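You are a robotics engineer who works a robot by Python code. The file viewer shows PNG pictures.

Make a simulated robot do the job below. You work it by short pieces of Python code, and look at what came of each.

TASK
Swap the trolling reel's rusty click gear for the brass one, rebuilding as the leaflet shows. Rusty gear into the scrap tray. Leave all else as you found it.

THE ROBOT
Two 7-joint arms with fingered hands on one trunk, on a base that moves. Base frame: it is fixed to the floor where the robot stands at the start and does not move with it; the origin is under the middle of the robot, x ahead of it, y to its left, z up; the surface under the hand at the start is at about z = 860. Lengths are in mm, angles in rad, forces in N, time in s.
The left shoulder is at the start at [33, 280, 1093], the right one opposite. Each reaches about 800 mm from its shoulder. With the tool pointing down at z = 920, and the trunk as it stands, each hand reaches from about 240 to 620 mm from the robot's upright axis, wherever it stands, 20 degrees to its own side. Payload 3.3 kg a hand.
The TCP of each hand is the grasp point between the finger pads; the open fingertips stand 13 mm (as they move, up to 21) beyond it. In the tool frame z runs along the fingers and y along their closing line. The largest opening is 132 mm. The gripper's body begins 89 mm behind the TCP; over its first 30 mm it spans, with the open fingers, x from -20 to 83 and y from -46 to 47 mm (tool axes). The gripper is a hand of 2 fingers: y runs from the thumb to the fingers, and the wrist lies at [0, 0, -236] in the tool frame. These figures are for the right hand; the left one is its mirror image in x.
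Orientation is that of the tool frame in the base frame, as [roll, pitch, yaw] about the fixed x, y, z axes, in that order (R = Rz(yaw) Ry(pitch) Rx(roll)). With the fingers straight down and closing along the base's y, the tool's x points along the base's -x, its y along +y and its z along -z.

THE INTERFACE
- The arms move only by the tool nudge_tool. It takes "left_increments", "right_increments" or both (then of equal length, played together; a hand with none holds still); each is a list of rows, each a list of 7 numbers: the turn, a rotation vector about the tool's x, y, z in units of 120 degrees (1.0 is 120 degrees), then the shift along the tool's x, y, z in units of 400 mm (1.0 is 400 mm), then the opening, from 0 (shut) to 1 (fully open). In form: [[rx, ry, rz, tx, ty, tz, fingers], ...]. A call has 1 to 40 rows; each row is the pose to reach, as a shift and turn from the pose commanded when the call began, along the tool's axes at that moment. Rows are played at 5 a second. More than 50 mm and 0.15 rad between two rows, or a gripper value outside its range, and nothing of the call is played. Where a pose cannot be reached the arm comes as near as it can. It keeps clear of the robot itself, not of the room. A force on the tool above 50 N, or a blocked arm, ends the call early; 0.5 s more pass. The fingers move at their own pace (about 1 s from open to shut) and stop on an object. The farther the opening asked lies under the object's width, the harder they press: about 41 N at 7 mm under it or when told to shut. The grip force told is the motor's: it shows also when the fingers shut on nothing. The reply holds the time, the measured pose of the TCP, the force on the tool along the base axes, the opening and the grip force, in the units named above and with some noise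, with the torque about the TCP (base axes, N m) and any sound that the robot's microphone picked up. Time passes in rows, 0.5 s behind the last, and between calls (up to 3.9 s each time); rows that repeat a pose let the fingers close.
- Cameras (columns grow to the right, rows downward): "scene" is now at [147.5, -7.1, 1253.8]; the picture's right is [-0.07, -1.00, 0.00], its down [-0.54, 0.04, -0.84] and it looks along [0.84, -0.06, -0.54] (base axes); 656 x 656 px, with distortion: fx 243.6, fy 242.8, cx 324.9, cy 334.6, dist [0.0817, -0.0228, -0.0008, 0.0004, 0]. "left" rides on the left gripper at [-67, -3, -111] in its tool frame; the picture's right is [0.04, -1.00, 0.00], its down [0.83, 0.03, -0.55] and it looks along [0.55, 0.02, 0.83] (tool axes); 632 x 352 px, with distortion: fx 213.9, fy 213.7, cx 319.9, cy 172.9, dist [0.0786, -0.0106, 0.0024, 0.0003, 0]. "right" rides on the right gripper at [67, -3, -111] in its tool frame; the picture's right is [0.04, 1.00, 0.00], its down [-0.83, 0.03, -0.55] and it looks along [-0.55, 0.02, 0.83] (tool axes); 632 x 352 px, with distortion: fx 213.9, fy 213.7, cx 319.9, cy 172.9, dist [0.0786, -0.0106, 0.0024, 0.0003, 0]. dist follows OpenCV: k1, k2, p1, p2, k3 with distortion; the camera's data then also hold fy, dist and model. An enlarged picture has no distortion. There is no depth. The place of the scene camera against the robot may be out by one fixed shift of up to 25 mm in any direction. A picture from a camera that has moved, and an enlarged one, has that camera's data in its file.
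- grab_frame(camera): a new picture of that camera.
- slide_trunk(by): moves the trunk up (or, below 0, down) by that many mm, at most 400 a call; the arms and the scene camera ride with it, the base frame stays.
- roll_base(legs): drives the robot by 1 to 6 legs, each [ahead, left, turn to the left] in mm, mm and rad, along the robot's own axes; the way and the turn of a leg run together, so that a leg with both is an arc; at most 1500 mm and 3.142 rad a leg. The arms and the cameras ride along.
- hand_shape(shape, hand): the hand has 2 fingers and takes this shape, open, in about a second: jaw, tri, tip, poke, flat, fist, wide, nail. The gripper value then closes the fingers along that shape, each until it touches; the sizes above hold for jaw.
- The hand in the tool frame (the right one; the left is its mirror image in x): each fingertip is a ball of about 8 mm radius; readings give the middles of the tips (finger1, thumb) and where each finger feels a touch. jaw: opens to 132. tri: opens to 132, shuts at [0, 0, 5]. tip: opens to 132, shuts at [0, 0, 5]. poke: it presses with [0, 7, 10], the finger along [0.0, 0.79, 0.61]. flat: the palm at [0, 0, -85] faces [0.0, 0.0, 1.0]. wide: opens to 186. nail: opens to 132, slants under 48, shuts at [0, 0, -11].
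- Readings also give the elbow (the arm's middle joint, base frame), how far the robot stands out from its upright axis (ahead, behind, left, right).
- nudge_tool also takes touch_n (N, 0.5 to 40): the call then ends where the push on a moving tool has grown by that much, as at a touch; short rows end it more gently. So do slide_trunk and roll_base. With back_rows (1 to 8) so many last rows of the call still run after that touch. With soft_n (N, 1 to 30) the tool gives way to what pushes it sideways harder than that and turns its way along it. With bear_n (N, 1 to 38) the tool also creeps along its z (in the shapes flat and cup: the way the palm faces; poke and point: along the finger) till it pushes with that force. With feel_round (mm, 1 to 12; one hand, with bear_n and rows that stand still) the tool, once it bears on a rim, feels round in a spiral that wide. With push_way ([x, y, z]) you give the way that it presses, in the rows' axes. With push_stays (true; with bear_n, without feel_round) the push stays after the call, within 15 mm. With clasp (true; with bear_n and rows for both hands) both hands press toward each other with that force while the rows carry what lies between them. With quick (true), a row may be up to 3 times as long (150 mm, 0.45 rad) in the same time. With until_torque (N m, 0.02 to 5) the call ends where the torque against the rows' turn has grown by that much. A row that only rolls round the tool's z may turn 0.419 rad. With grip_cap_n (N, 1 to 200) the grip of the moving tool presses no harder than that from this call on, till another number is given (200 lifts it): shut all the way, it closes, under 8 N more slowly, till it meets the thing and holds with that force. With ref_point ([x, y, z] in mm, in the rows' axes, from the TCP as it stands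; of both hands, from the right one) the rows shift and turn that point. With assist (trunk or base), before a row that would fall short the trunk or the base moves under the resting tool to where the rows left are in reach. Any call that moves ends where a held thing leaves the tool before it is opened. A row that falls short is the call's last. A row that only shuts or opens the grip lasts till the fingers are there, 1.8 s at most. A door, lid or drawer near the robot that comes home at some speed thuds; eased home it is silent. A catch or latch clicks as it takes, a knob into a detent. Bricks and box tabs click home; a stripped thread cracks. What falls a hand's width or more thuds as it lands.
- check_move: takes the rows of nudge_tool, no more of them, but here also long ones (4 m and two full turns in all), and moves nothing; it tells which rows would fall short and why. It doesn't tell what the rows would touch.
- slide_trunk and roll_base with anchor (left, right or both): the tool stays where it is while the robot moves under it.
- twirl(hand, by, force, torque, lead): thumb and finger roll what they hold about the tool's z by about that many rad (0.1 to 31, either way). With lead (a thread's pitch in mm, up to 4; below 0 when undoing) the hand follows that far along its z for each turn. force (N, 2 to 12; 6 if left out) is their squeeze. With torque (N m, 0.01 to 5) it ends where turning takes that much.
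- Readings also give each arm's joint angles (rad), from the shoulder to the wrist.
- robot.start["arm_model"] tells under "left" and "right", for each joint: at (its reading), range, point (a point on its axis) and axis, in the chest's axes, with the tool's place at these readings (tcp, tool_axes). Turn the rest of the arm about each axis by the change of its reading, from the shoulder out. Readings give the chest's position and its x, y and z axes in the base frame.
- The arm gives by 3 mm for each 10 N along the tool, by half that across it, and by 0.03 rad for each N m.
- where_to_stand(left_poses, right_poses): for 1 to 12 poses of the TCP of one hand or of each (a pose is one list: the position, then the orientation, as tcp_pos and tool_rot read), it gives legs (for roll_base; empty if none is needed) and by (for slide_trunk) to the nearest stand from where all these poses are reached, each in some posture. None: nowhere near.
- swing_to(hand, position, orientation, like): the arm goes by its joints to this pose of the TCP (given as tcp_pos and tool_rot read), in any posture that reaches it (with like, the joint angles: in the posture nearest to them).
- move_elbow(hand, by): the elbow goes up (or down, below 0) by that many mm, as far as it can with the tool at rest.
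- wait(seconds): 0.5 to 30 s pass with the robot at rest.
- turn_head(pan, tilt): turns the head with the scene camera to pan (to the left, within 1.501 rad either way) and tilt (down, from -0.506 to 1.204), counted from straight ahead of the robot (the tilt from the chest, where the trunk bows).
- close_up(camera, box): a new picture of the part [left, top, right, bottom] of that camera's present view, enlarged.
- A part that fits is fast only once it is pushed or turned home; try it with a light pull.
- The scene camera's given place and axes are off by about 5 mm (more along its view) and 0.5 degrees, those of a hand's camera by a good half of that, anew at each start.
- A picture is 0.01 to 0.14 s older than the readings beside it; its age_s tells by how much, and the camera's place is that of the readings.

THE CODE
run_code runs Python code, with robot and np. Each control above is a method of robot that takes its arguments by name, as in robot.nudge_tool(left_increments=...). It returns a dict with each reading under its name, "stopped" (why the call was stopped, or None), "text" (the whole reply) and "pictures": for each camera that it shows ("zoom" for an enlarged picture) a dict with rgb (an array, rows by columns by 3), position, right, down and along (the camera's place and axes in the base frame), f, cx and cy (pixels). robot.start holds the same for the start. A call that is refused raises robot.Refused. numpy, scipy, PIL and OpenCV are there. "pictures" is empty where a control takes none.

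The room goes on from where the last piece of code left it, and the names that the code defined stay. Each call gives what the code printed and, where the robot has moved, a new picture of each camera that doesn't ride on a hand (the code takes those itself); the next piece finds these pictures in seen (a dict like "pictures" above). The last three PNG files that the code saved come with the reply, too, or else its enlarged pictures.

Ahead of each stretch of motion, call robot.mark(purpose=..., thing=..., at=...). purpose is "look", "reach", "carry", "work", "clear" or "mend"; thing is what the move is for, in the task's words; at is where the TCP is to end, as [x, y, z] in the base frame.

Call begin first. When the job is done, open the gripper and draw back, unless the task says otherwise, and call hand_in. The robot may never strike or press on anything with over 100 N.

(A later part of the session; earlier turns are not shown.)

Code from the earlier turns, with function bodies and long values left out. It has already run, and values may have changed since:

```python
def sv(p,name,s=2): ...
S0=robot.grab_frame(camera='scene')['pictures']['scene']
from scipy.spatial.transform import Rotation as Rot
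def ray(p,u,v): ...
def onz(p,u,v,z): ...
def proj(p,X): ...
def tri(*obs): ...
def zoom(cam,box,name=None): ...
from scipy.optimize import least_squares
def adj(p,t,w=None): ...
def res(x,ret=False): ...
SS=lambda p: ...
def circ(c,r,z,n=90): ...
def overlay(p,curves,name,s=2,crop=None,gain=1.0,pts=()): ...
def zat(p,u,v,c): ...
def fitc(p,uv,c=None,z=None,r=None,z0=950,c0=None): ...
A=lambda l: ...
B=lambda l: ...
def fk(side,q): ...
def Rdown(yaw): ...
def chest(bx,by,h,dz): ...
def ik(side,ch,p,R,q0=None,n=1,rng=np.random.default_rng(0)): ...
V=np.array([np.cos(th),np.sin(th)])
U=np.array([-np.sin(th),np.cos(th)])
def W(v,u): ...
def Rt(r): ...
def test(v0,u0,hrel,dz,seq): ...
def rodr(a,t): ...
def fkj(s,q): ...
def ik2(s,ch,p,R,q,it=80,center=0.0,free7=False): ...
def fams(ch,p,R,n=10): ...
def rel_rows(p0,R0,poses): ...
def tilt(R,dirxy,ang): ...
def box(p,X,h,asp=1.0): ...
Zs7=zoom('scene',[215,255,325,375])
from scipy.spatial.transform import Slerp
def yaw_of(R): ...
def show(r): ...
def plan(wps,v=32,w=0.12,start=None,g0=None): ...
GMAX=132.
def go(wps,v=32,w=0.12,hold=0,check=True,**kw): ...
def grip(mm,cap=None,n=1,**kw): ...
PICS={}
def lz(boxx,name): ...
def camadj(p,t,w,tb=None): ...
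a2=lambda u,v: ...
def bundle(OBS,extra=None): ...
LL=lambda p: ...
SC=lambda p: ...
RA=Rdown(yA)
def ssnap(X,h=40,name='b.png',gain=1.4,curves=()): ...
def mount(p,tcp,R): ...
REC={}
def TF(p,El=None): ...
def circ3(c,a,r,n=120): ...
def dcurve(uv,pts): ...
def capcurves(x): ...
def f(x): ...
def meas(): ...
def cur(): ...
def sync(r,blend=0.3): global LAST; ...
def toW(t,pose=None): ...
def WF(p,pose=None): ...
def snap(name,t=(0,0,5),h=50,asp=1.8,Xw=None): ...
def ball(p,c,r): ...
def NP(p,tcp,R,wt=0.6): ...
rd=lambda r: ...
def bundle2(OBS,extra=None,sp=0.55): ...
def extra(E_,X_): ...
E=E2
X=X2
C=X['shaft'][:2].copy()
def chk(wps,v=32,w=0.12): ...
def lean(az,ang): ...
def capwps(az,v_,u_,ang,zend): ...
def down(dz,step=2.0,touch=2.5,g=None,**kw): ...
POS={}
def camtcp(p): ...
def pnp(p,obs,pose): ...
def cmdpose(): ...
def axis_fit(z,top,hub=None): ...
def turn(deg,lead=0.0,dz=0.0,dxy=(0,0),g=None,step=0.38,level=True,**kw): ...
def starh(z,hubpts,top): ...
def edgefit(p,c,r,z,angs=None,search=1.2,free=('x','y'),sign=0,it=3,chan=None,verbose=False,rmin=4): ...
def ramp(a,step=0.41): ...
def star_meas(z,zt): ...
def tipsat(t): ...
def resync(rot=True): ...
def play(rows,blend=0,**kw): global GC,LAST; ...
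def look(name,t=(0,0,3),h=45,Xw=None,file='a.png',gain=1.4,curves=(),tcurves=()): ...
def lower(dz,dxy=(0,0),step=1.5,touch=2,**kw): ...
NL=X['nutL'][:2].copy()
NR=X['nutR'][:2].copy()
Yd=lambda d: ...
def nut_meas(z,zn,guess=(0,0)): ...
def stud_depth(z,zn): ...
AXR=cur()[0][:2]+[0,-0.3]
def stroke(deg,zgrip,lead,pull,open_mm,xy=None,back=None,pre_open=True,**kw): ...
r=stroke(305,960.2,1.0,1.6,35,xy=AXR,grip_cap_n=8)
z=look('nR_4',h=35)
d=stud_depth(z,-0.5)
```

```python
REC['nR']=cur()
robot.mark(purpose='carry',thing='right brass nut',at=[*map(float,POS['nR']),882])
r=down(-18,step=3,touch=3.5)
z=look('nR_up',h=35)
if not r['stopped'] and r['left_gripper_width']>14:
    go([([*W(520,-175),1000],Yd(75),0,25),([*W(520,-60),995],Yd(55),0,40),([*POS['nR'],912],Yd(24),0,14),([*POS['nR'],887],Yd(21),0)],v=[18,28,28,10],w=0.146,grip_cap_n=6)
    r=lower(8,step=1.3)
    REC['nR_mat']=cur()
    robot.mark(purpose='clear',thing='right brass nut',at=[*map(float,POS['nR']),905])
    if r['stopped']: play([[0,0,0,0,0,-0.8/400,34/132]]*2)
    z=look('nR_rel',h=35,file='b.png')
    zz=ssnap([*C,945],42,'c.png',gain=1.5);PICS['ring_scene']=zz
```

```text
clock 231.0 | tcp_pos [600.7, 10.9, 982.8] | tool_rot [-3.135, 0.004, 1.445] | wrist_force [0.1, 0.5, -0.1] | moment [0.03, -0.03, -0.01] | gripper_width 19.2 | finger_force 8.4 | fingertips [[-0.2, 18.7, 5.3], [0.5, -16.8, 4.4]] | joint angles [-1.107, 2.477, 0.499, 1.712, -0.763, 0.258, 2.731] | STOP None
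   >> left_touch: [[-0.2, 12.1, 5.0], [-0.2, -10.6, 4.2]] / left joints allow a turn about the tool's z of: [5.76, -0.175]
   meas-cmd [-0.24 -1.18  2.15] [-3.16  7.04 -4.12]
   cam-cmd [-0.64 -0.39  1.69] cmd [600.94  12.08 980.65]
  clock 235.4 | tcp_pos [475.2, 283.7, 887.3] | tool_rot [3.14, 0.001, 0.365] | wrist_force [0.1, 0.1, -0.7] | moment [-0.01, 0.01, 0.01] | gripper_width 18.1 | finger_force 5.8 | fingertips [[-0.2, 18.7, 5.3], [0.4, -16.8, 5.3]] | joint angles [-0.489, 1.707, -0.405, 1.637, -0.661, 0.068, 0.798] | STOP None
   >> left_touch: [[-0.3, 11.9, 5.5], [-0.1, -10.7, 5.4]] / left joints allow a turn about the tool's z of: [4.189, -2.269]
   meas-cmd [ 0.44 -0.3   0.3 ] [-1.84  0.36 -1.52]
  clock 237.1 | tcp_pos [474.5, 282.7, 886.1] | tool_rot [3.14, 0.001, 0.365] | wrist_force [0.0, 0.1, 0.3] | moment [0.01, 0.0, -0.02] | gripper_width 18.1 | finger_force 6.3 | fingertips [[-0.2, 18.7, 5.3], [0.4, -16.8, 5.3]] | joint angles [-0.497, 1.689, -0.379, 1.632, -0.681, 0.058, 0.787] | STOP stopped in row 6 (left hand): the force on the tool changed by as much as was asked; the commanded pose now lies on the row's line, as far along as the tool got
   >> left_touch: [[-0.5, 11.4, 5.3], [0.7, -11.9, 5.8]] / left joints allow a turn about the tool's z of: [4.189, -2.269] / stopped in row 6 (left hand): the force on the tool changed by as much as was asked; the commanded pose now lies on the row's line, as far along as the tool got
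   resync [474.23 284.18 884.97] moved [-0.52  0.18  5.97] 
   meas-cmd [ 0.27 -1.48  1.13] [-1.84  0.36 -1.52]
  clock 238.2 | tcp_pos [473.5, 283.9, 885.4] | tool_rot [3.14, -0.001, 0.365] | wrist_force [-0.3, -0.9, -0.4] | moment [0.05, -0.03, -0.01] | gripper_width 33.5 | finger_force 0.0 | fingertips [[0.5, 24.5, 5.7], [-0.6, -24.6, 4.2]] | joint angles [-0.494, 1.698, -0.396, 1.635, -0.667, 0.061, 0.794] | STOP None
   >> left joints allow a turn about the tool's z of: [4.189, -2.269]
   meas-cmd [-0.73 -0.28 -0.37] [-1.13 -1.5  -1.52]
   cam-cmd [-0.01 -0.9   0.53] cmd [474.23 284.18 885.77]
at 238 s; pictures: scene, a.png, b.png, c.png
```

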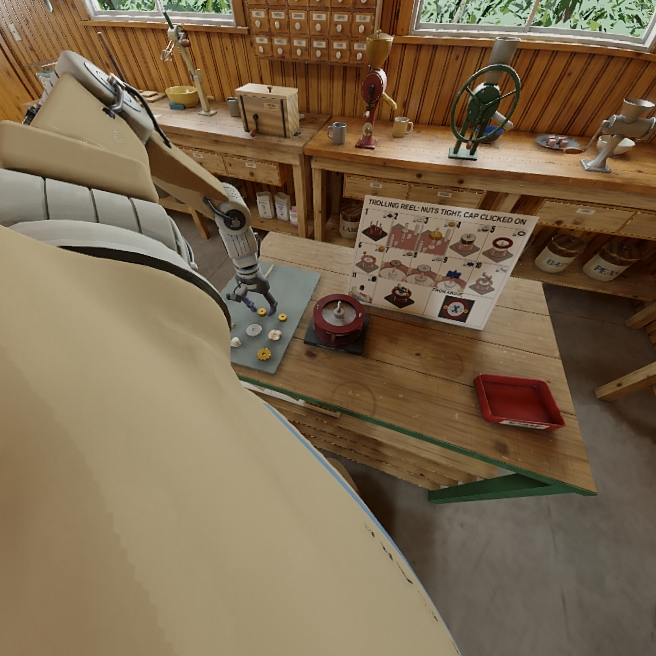

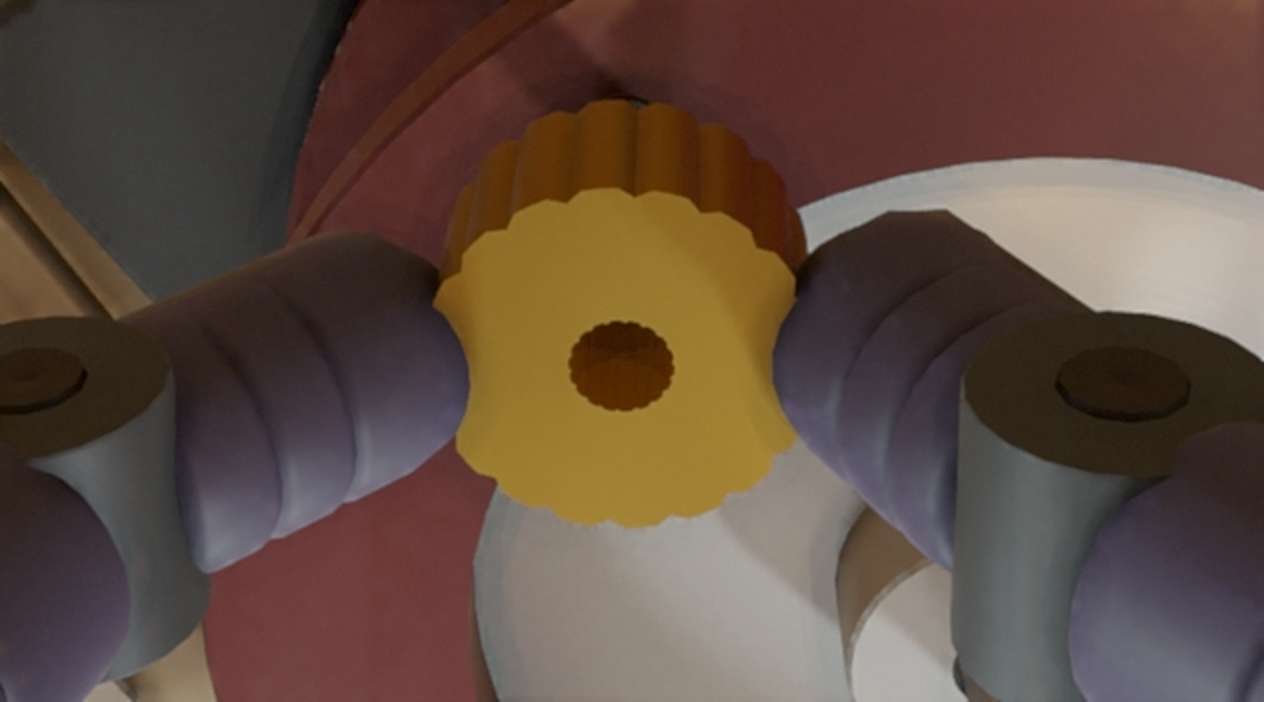

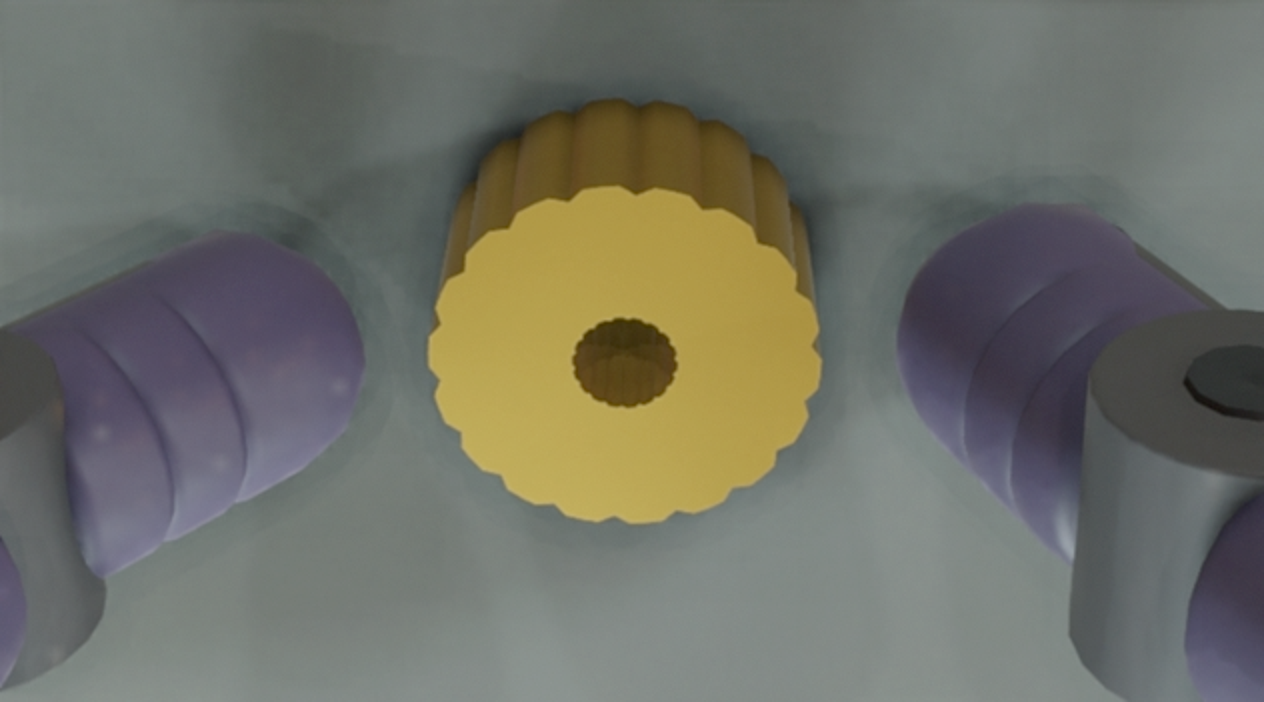

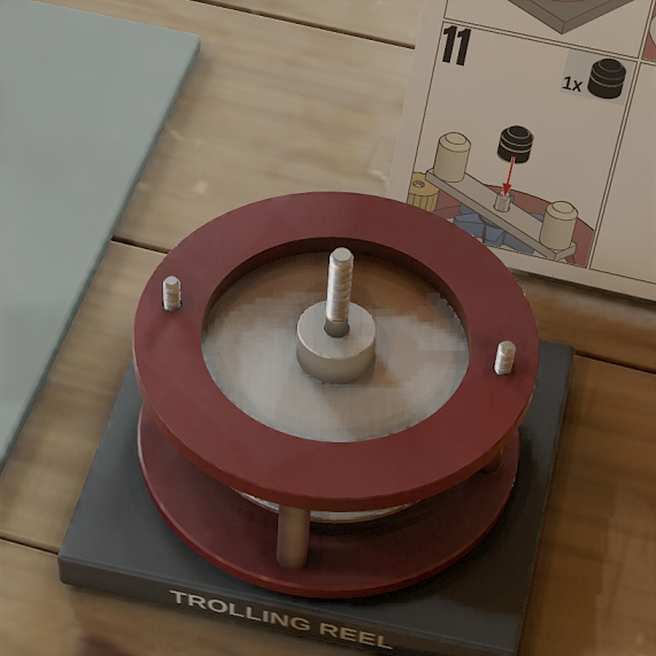

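```python
p,R=cur();yR=np.degrees(np.arctan2(*(NR-NL)[::-1]))+90;print(yR);RR_=Yd(yR)
robot.mark(purpose='reach',thing='red side ring',at=[*map(float,C),945])
go([(p+[0,0,26],None,36,10),([*W(550,-10),1005],RR_,100,45),([*C,1010],RR_,132,10),([*C,990],RR_,132)],v=[12,32,30,12])
LAST=robot.hand_shape(shape='wide',hand='left');show(LAST);GMAX=186.;GC=1.0
z=look('r_hover',Xw=[*C,945],h=85,curves=[circ(C,71,944),circ(NL,2,957.1),circ(NR,2,957.1),circ(C,3,986.7)])
print(LAST['chest position'],LAST['chest axes'])
RL=[tri((SC(Zs7),*q),(camadj(S0,*E['s0']),*w)) for q,w in [((172,160),(67.5,407.5)),((260,36),(88,367.5)),((260,179),(110.5,396.5))]]
print([(x[0],x[0][:2]@V,x[0][:2]@U,x[1]) for x in RL])
print([(lambda q:(round(q@V,1),round(q@U,1)))(onz(SC(Zs7),*q,876)[:2]) for q in[(171,161),(260,35),(259,180),(342,52)]])
```

```text
24.656061683088765
  clock 241.4 | tcp_pos [575.7, 65.8, 991.5] | tool_rot [-3.141, 0.001, 0.432] | wrist_force [-0.5, 0.6, 0.7] | moment [0.07, 0.02, -0.03] | gripper_width 131.9 | finger_force 0.0 | fingertips [[-0.7, 74.4, 6.1], [-0.3, -75.7, 5.0]] | joint angles [-0.953, 2.342, 0.332, 1.854, -0.733, 0.208, 1.637] | STOP None
   >> left joints allow a turn about the tool's z of: [4.712, -1.396]
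   meas-cmd [-0.14 -0.33  1.5 ] [0.12 1.16 1.67]
  clock 242.3 | tcp_pos [575.7, 66.2, 991.6] | tool_rot [3.14, 0.001, 0.432] | wrist_force [-0.4, 0.6, -0.6] | moment [0.01, -0.03, 0.02] | gripper_width 184.7 | finger_force 0.1 | fingertips [[0.1, 100.9, -11.9], [0.3, -101.2, -15.6]] | joint angles [-0.951, 2.342, 0.33, 1.854, -0.733, 0.208, 1.635] | STOP None
   cam-cmd [-0.65 -0.09  0.73] cmd [575.84  66.13 990.  ]
[110.6, -224.8, 1337.5] [[0.9466, -0.3222, -0.007], [0.3222, 0.9467, -0.0015], [0.0071, -0.0009, 1.0]]
[(array([516.16, 430.38, 876.3 ]), np.float64(636.1134916765004), np.float64(216.81639698281634), [1.0, 1.0]), (array([635.39, 480.55, 873.65]), np.float64(765.403392584314), np.float64(220.92613385349458), [0.0, 0.0]), (array([539.81, 374.89, 875.51]), np.float64(638.3069089093732), np.float64(156.53753036090313), [0.4, 0.4])]
[(np.float64(634.8), np.float64(215.9)), (np.float64(763.8), np.float64(219.6)), (np.float64(636.6), np.float64(155.9)), (np.float64(764.8), np.float64(159.1))]
at 242 s; pictures: scene, a.png
```

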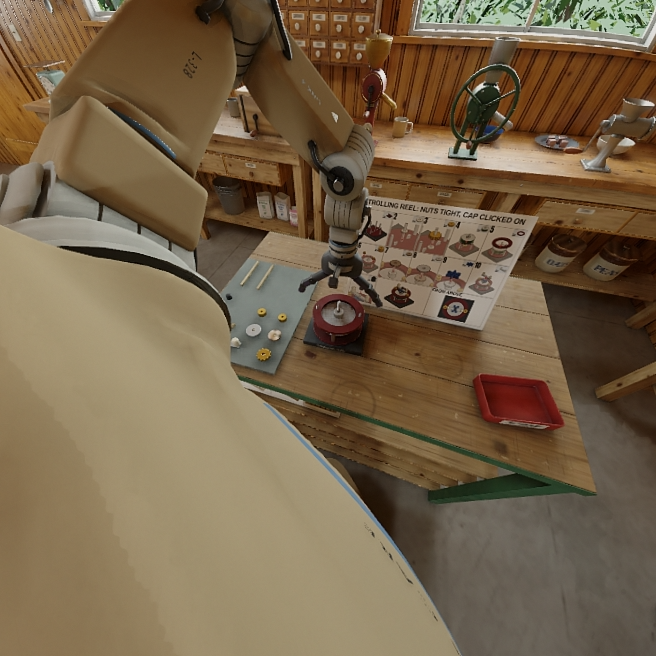

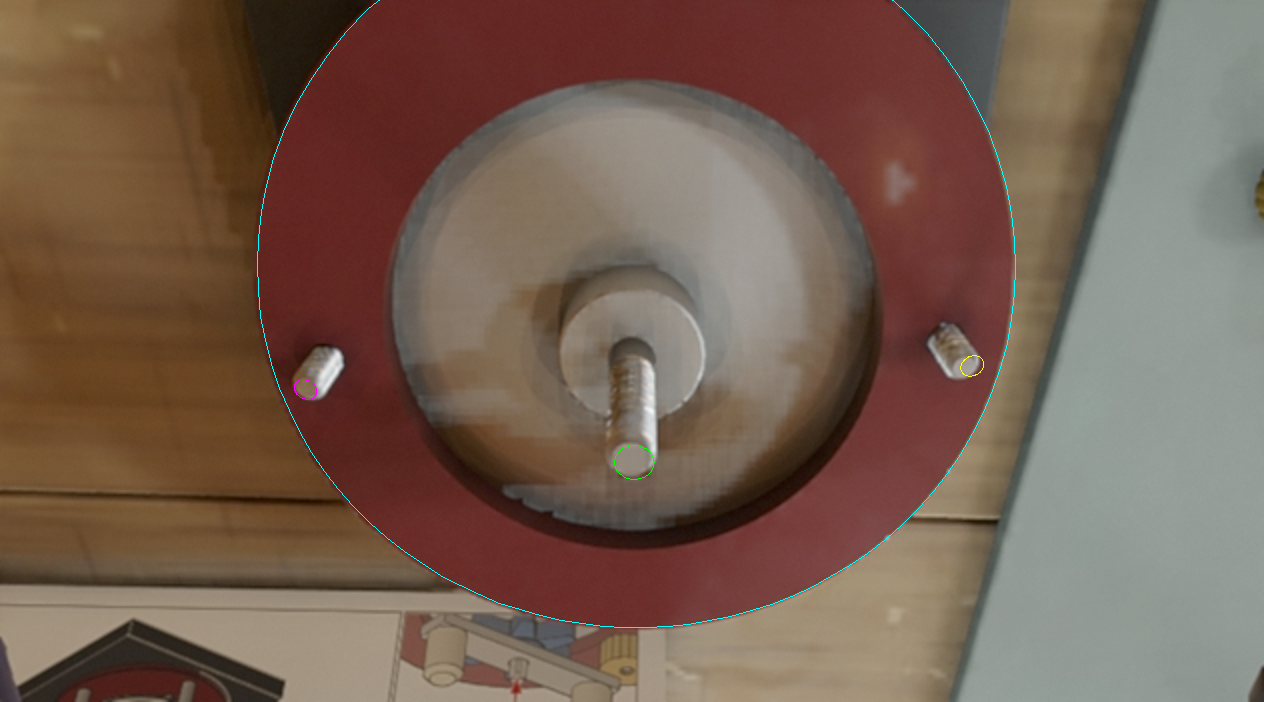

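```python
for v_ in (680,690):
    chk([([*C,1005],None,160,10),([*W(590,10),995],Yd(22),160,50),([*W(v_,187.3),930],Yd(22),160,20),([*W(v_,187.3),883],Yd(22),160)])
pt=TF(z)
print(onz(pt,*a2(307,388),991-957.1),onz(pt,*a2(969,366),991-957.1),onz(pt,*a2(633,459),991-986.7))
go([([*C,956],None,152)],v=10)
z=look('r_pre',Xw=[*C,945],h=100,curves=[circ(C,71,944),circ(NL,2,957.1),circ(NR,2,957.1),circ(C,3,986.7)])
zz=ssnap([*C,955],50,'b.png',gain=1.5)
```

```text
15 left hand would fall short: row 12, 13, 14, 15 (row 12: joint 1 at its end (1 is at the shoulder); short by 20.0 mm and 0.0 rad; the last pose is in reach with the trunk moved by -50.0 mm; with assist the robot looks for a place from which the rows are in reach)
15 left hand would fall short: row 12, 13, 14, 15 (row 12: joint 1 at its end (1 is at the shoulder); short by 29.0 mm and 0.0 rad; the last pose is in reach with the trunk moved by -50.0 mm; with assist the robot looks for a place from which the rows are in reach)
[ 0.29 60.05 33.9 ] [  0.56 -60.    33.9 ] [0.03 0.14 4.3 ]
  clock 243.8 | tcp_pos [575.7, 65.3, 957.7] | tool_rot [-3.141, 0.0, 0.432] | wrist_force [-0.9, 0.7, -0.4] | moment [0.01, 0.0, 0.03] | gripper_width 155.3 | finger_force 4.6 | fingertips [[0.0, 85.0, -1.5], [0.4, -84.1, -1.0]] | joint angles [-1.079, 2.354, 0.347, 1.803, -0.667, 0.155, 1.634] | STOP None
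   >> left joints allow a turn about the tool's z of: [4.712, -1.396]
   meas-cmd [-0.14 -0.83  1.7 ] [0.54 0.25 1.67]
   cam-cmd [-0.26 -1.17 -0.05] cmd [575.84  66.13 956.  ]
at 244 s; pictures: scene, a.png, b.png
```

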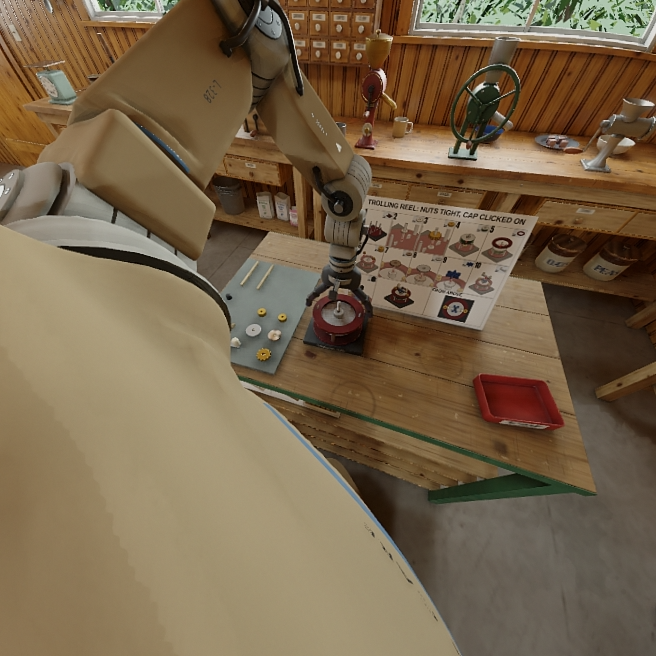

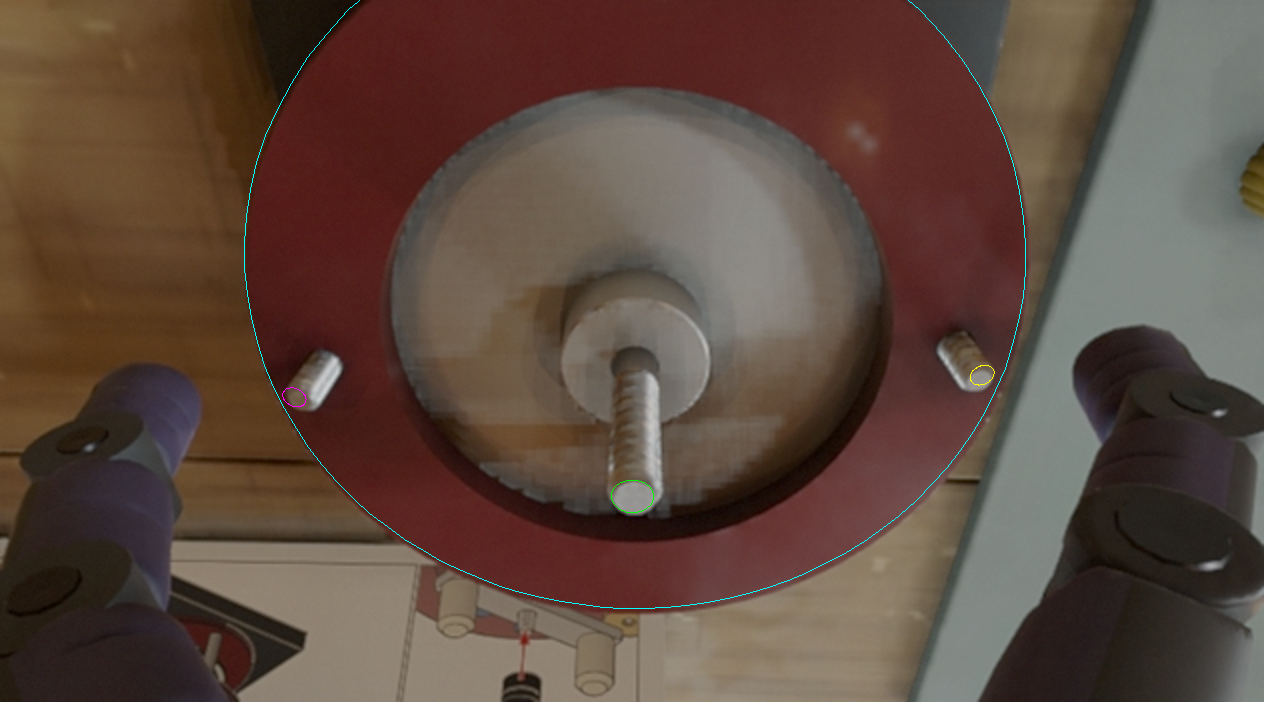

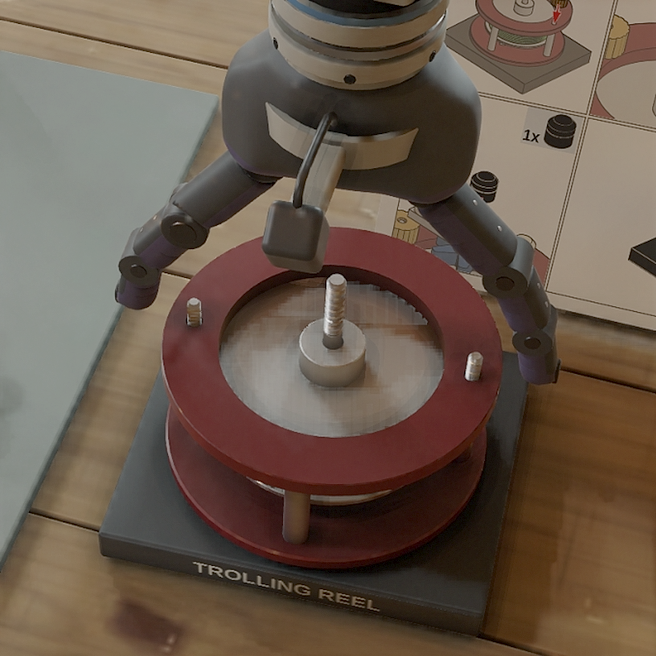

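```python
def chk2(seq,dz=0,dx=0):
    p0,R0=cur();off=np.array([-dx*np.cos(-.332),-dx*np.sin(-.332),-dz])
    t=robot.check_move(left_increments=rel_rows(p0,R0,[(np.array(p)+off,R,GC) for p,R in seq]))['text'].split('\n')[0];print('  ',t[:230])
Y=Yd(22);GB=X['gear'][:2]
for dz,dx in ((0,0),(-50,4),(-80,7)):
    print('trunk',dz)
    chk2([([*C,1005],Y),([*W(590,10),995],Y),([*W(685,187.3),930],Y),([*W(685,187.3),883],Y)],dz,dx)
    chk2([([*C,1050],Y),([*W(600,0),1040],Y),([*W(640,35),915],Y),([*W(600,0),1000],Y),([*C,1000],Yd(-20)),([*C,896],Yd(-20)),([*C,1010],Yd(-20)),([*W(475,-590),895],tilt(RA,W(1,-1.5),0.6))],dz,dx)
    chk2([([*C,1010],Y),([*W(480,-10),980],Y),([*GB,915],Y),([*GB,885],Y),([*W(480,-10),980],Y),([*W(412,150),925],Y),([*W(412,150),890],Y)],dz,dx)
```

```text
trunk 0
   left hand would fall short: row 3, 4 (row 3: joint 1 at its end (1 is at the shoulder); short by 45.0 mm and 0.0 rad; the last pose is in reach with the trunk moved by -50.0 mm; with assist the robot looks for a place from which t
   left hand would fall short: row 6, 8 (row 6: joint 1, 2 at its end (1 is at the shoulder); short by 23.0 mm and 0.0 rad; another posture of the arm reaches the last pose; with assist the robot looks for a place from which the rows
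   every row is in reach
trunk -50
   left hand would fall short: row 4 (row 4: joint 1 at its end (1 is at the shoulder); short by 46.0 mm and 0.0 rad; another posture of the arm reaches the last pose; with assist the robot looks for a place from which the rows are i
   left hand would fall short: row 8 (row 8: joint 1, 2 at its end (1 is at the shoulder); short by 293.0 mm and 0.611 rad; another posture of the arm reaches the last pose; with assist the robot looks for a place from which the rows
   every row is in reach
trunk -80
   left hand would fall short: row 4 (row 4: joint 1 at its end (1 is at the shoulder); short by 16.0 mm and 0.0 rad; another posture of the arm reaches the last pose; with assist the robot looks for a place from which the rows are i
   left hand would fall short: row 8 (row 8: joint 1, 2 at its end (1 is at the shoulder); short by 271.0 mm and 0.593 rad; another posture of the arm reaches the last pose; with assist the robot looks for a place from which the rows
   left hand would fall short: row 3 (row 3: joint 4 at its end (1 is at the shoulder); short by 20.0 mm and 0.0 rad; another posture of the arm reaches the last pose; with assist the robot looks for a place from which the rows are i
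at 244 s; pictures: scene
```

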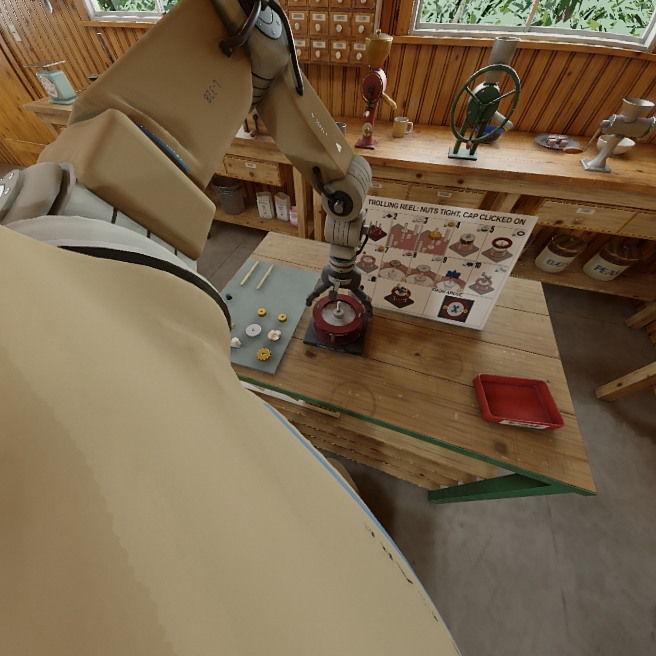

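```python
def dense(seq,step=40):
    p,R=cur();out=[]
    for q,Rq in seq:
        q=np.array(q,float);n=max(1,int(np.linalg.norm(q-p)/step))
        sl=Slerp([0,1],Rot.from_matrix([R,Rq]))
        out+=[(p+(q-p)*(i+1)/n,sl((i+1)/n).as_matrix()) for i in range(n)];p,R=q,Rq
    return out
end=[([*W(683,187.3),915],Y),([*W(683,187.3),883],Y)]
for dz,dx in ((-50,4),(-100,8),(-130,10),(-160,12)):
    print('trunk',dz)
    chk2(dense([([*C,1000],Y),([*W(590,20),995],Y)]+end),dz,dx)
    if dz>-110:
        for via in([*W(500,60),930],[*W(530,190),925],[*W(480,150),930]):
            chk2(dense([([*C,1000],Y),([*W(540,10),995],Y),(via,Y)]+end),dz,dx)
```

```text
trunk -50
   left hand would fall short: row 10, 11 (row 10: joint 1 at its end (1 is at the shoulder); short by 10.0 mm and 0.0 rad; another posture of the arm reaches the last pose; with assist the robot looks for a place from which the rows
   every row is in reach
   left hand would fall short: row 11, 12 (row 11: joint 1 at its end (1 is at the shoulder); short by 6.0 mm and 0.0 rad; another posture of the arm reaches the last pose; with assist the robot looks for a place from which the rows 
   every row is in reach
trunk -100
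   every row is in reach
   every row is in reach
   every row is in reach
   every row is in reach
trunk -130
   every row is in reach
trunk -160
   every row is in reach
at 244 s; pictures: scene
```

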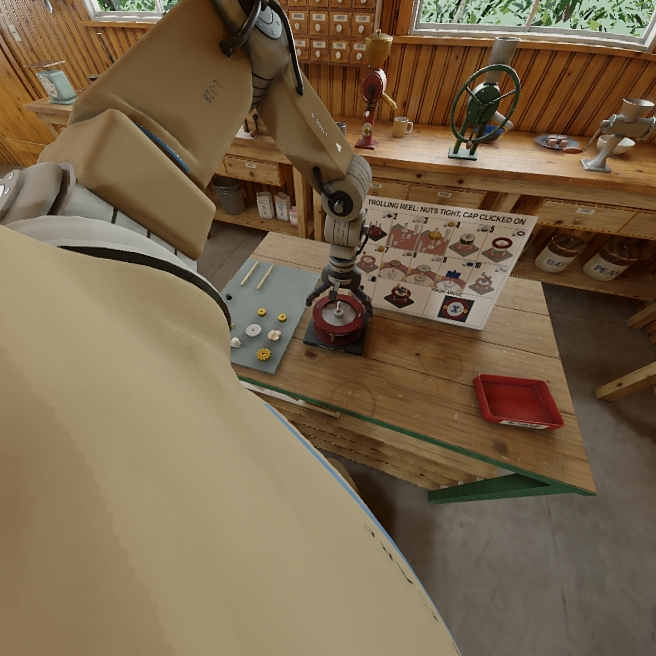

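```python
go([(toW([0.4,-0.3,12.8]),None,150)],v=6)
robot.mark(purpose='carry',thing='red side ring',at=[*map(float,W(690,187.3)),888])
r=grip(0,cap=12)
REC['ring']=cur()
z=look('r_grip',Xw=[*C,942],h=105,curves=[circ(C,71,944),circ(NL,2,957.1),circ(NR,2,957.1),circ(C,3,986.7)])
zz=ssnap([*C,955],50,'b.png',gain=1.5)
```

```text
clock 245.0 | tcp_pos [575.1, 65.5, 942.6] | tool_rot [3.14, 0.001, 0.432] | wrist_force [-0.5, 0.9, 0.0] | moment [-0.04, -0.01, -0.04] | gripper_width 153.0 | finger_force 0.0 | fingertips [[0.3, 83.8, -0.6], [0.0, -83.4, -0.7]] | joint angles [-1.129, 2.361, 0.354, 1.778, -0.641, 0.141, 1.63] | STOP None
   >> left joints allow a turn about the tool's z of: [4.712, -1.396]
   meas-cmd [-0.97 -1.07 -0.6 ] [-1.86  0.24  1.67]
  clock 246.3 | tcp_pos [575.2, 66.0, 945.1] | tool_rot [-3.141, 0.0, 0.432] | wrist_force [0.0, 0.5, 3.4] | moment [0.05, 0.04, 0.0] | gripper_width 138.2 | finger_force 11.4 | fingertips [[-0.6, 77.6, 2.2], [-0.5, -78.8, 2.2]] | joint angles [-1.126, 2.363, 0.354, 1.778, -0.644, 0.141, 1.632] | STOP None
   >> left_mean force: [-0.22, 0.16, 1.02] / left_touch: [[0.5, 70.8, 0.4], [0.6, -73.3, 0.9]] / left joints allow a turn about the tool's z of: [4.712, -1.396]
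   meas-cmd [-0.87 -0.57  1.9 ] [0.54 0.25 1.67]
   cam-cmd [-0.05 -1.95  0.99] cmd [576.07  66.57 943.2 ]
at 246 s; pictures: scene, a.png, b.png
```

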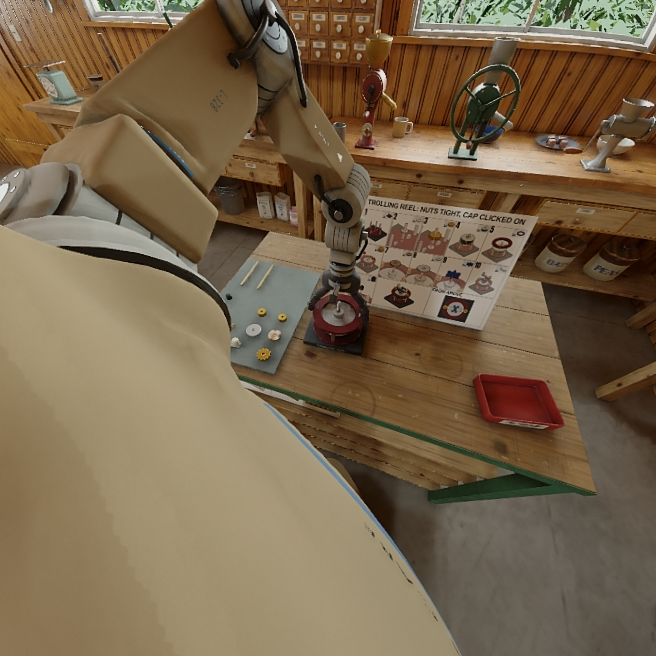

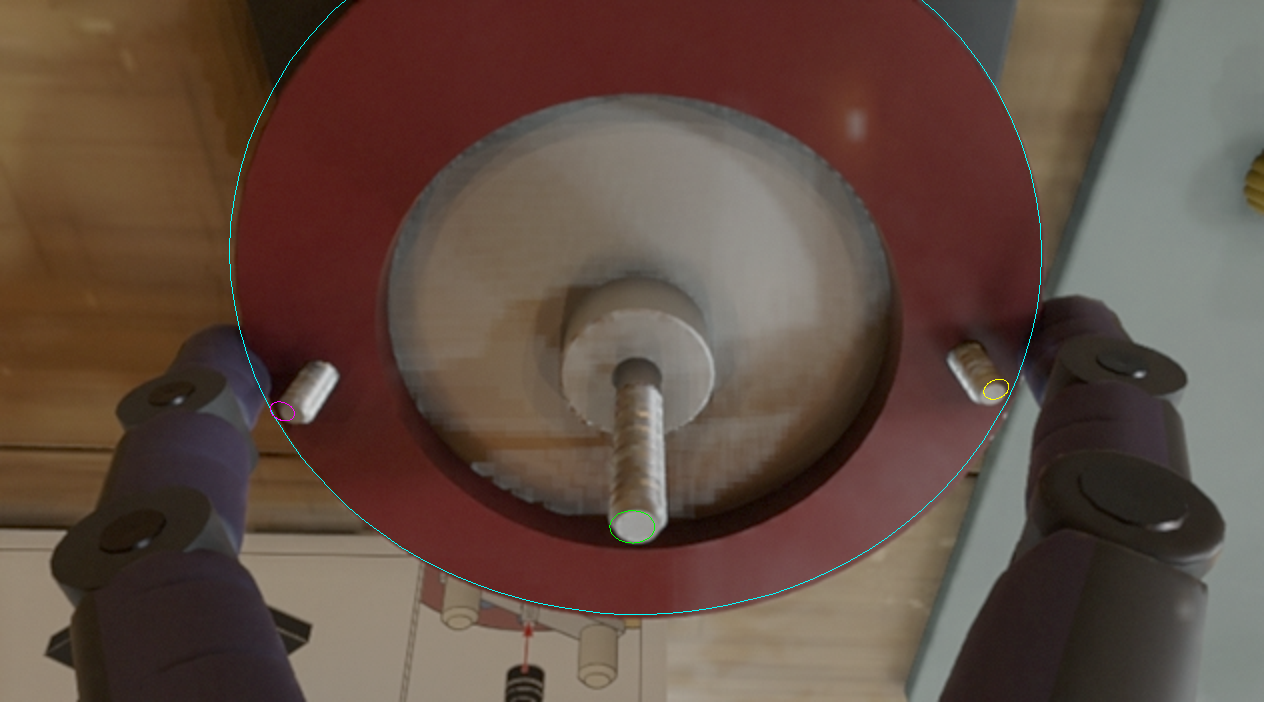

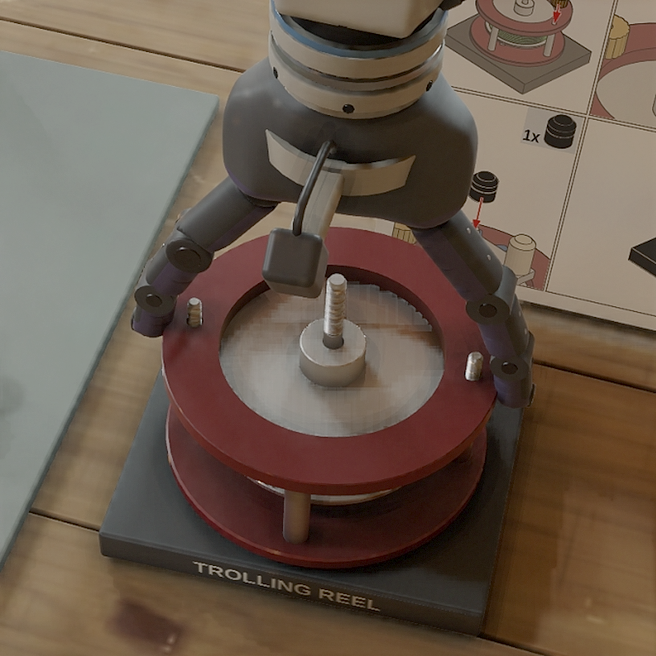

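```python
r=down(-27,step=3,touch=8)
z=look('r_up',t=(0,0,3),h=105)
zz=ssnap([*C,965],50,'b.png',gain=1.5)
```

```text
clock 248.6 | tcp_pos [577.9, 61.5, 971.6] | tool_rot [3.139, -0.002, 0.427] | wrist_force [3.5, -6.4, 5.1] | moment [0.08, 0.03, 0.0] | gripper_width 125.3 | finger_force 4.9 | fingertips [[-1.5, 69.5, 7.3], [0.0, -63.2, 8.1]] | joint angles [-1.035, 2.358, 0.349, 1.817, -0.691, 0.178, 1.639] | STOP stopped in row 9 (left hand): the held thing left the tool; the commanded pose is now the measured one
   >> left_touch: [[0.9, 63.0, 8.9], [-0.2, -65.6, 15.0]] / left joints allow a turn about the tool's z of: [4.712, -1.396] / stopped in row 9 (left hand): the held thing left the tool; the commanded pose is now the measured one
   resync [578.19  64.35 969.03] moved [ 2.12 -2.21 -1.17] [-1.54 -1.31 -0.91]
   meas-cmd [-0.29 -2.85  2.57] [ 0.01 -1.58 -2.42]
   cam-cmd [ 0.13 -3.37  1.07] cmd [578.19  64.35 969.03]
at 250 s; pictures: scene, a.png, b.png
```

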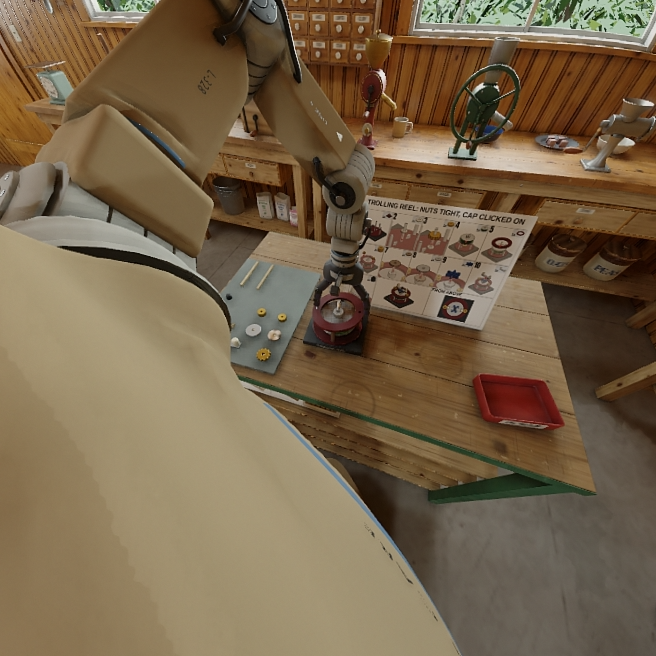

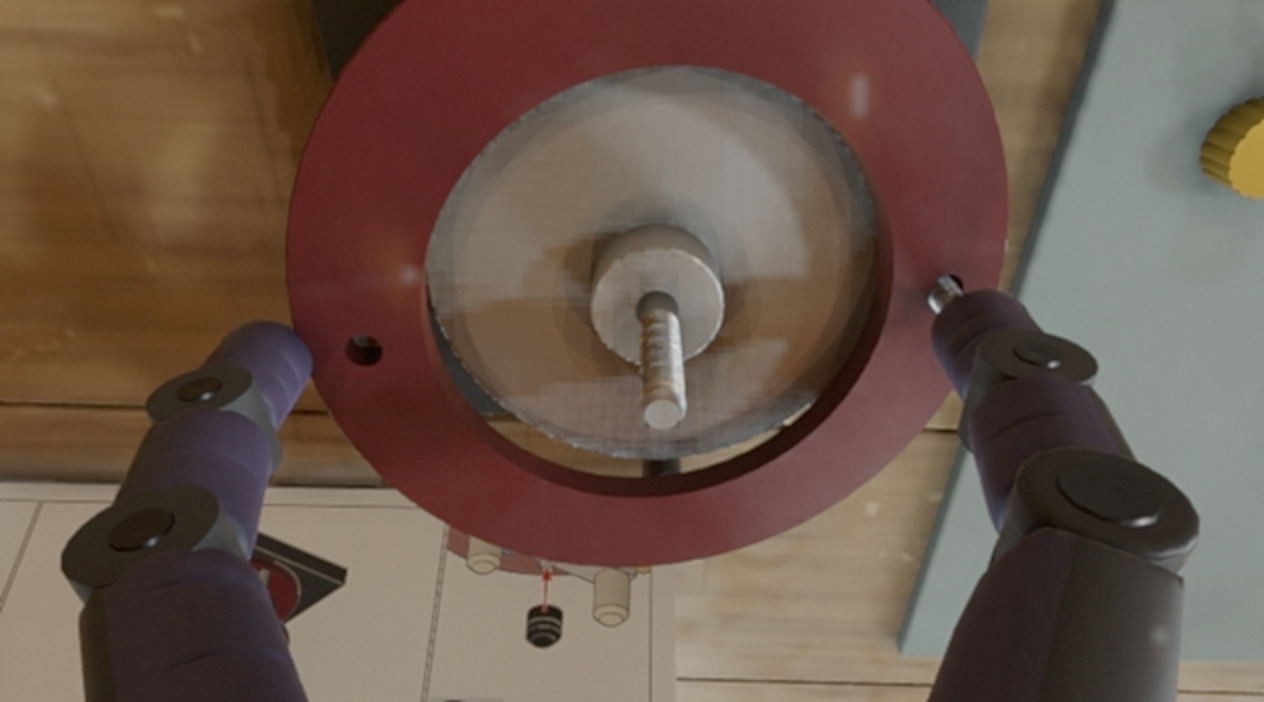

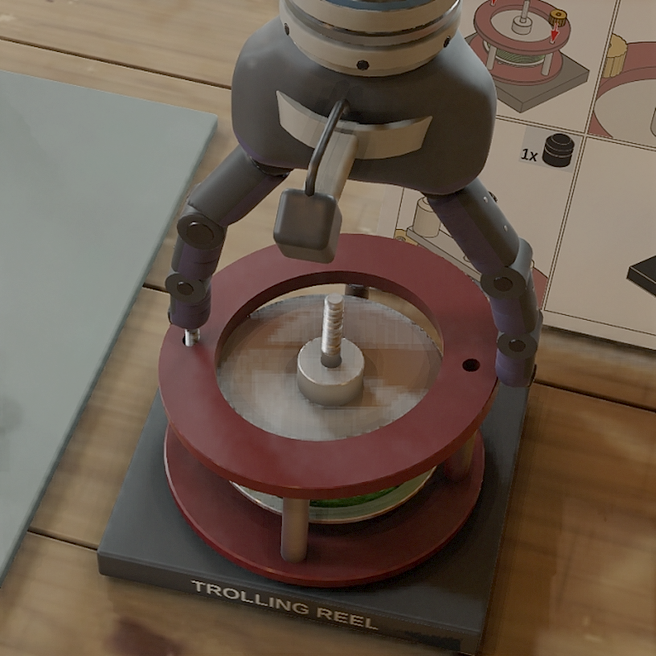

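```python
pt=TF(z)
Xh=onz(pt,*a2(364,351),8)
zh=snap('r_holeR',t=Xh,h=14);overlay(zh,[],'a.png',gain=2.0)
z_s=ssnap([*NR,955],14,'b.png',gain=2.0)
z_s2=ssnap([*NL,950],14,'c.png',gain=1.7)
act=((camtcp(z)[0]+meas()[0])/2,meas()[1])
pw=WF(z,act);ps=SC(zz)
robs=[(pw,70.8,A([(287,260),(300,160),(345,65),(330,410),(400,490),(500,548),(620,566),(740,545),(860,485),(940,405),(1008,200),(990,90),(945,15)])),
(pw,47,A([(426,280),(450,175),(540,95),(660,66),(780,100),(870,180),(893,270),(870,365),(780,460),(640,496),(520,460),(450,385)])),
(ps,47,np.array([(216,350),(235,305),(280,277),(330,269),(390,283),(430,320),(443,365),(425,410),(380,437),(330,440),(270,420),(230,385)])),
(ps,70.8,np.array([(159,350),(175,410),(230,462),(320,486),(410,465),(470,420),(220,268),(400,240)]))]
def ringx(x): return np.array([x[3],x[4],1.0])
def f(x): return np.concatenate([dcurve(proj(p_,circ3(x[:3],ringx(x),r_,200)),o) for p_,r_,o in robs])
s=least_squares(f,[*C,954,-.06,.13],x_scale=[1,1,1,.02,.02],loss='soft_l1');n=ringx(s.x);n/=np.linalg.norm(n)
print(s.x[:3],n,np.degrees(np.arccos(n[2])),np.sqrt(np.mean(s.fun**2)))
def onplane(p,u,v,c,n):
    o,d=ray(p,u,v);return o+d*((c-o)@n)/(d@n)
print('right hole',onplane(pw,*a2(364,351),s.x[:3],n),onplane(ps,471,365.5,s.x[:3],n),'stud',NR)
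print('left hole',onplane(pw,*a2(946,291),s.x[:3],n),onplane(ps,190,341,s.x[:3],n),'stud',NL)
```

```text
[575.25  65.98 955.68] [-0.04  0.08  1.  ] 5.235290383387257 3.2079865495716033
right hole [601.81  12.98 961.11] [601.11  13.73 961.02] stud [600.88  11.6 ]
left hole [550.02 118.42 950.35] [546.06 118.08 950.21] stud [550.78 120.76]
at 253 s; pictures: a.png, b.png, c.png
```

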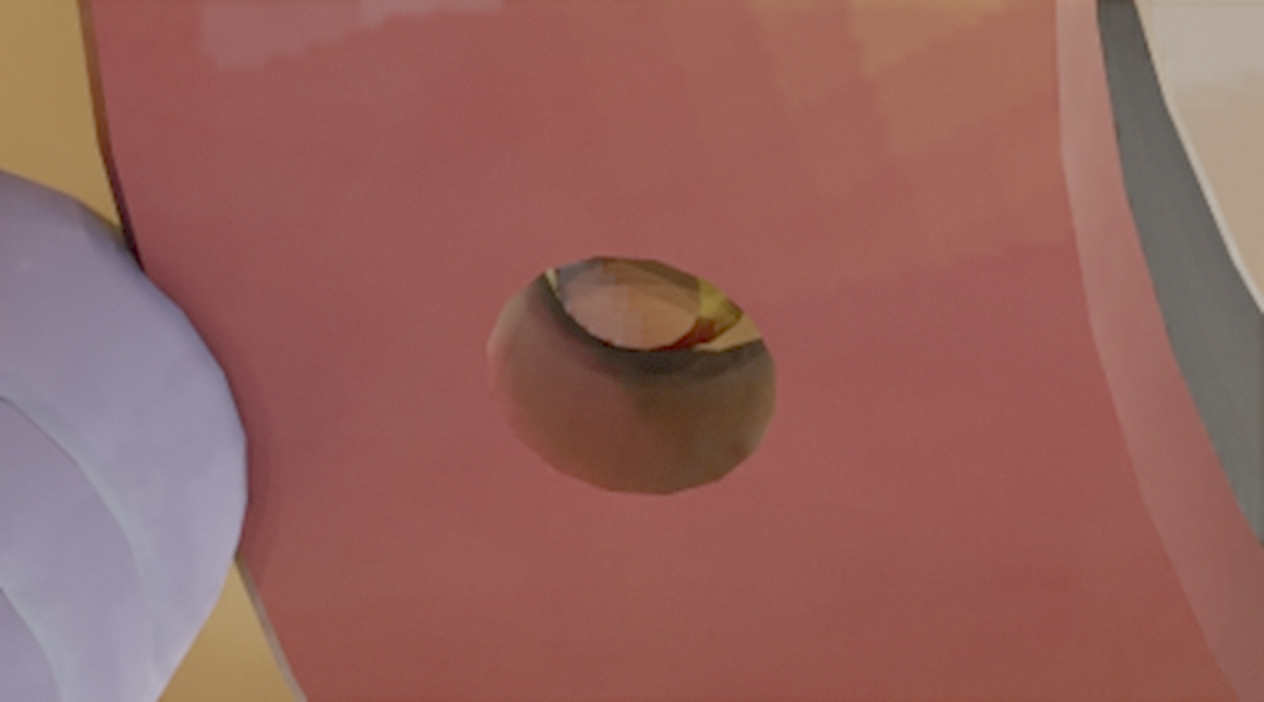

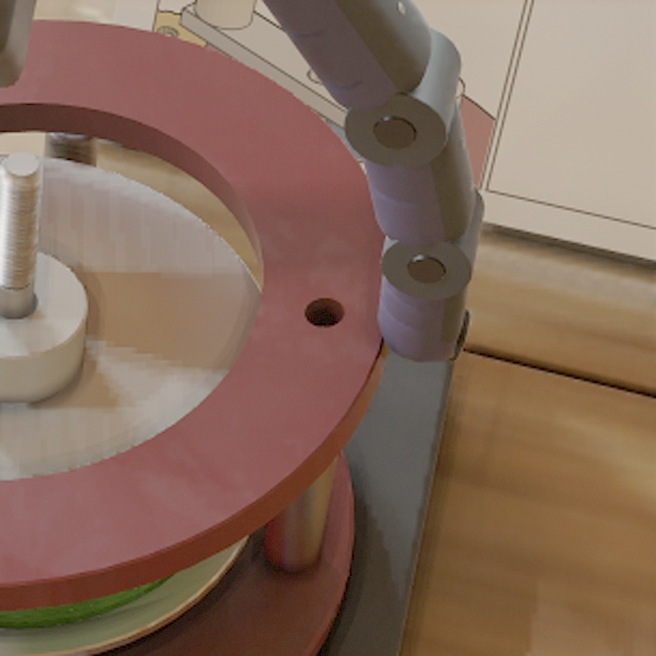

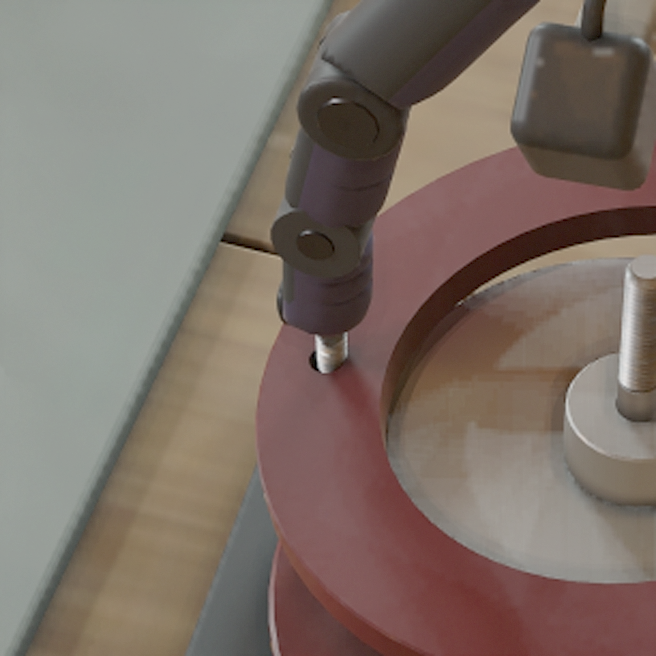

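```python
robot.mark(purpose='mend',thing='red side ring',at=[*map(float,C),940])
p,R=cur();GC=125/186
go([([*(C+[0.4,0.3]),970],Yd(yR),150)],v=0.8)
z=look('r_reseat',Xw=[*C,945],h=100,curves=[circ(C,70.8,944),circ(NL,2,957.1),circ(NR,2,957.1),circ(C,3,986.7)])
zz=ssnap([*C,955],50,'b.png',gain=1.5)
```

```text
clock 262.2 | tcp_pos [576.4, 66.2, 969.6] | tool_rot [3.141, 0.002, 0.431] | wrist_force [0.2, -0.6, 0.2] | moment [-0.02, -0.01, -0.02] | gripper_width 149.5 | finger_force 0.1 | fingertips [[0.2, 83.7, -0.3], [0.0, -83.7, -1.4]] | joint angles [-1.033, 2.349, 0.342, 1.822, -0.693, 0.173, 1.634] | STOP None
   >> left joints allow a turn about the tool's z of: [4.712, -1.396]
   meas-cmd [ 0.16 -0.23 -0.4 ] [-1.37  1.57  0.67]
   cam-cmd [-0.69 -1.13 -0.95] cmd [576.24  66.43 970.  ]
at 262 s; pictures: scene, a.png, b.png
```

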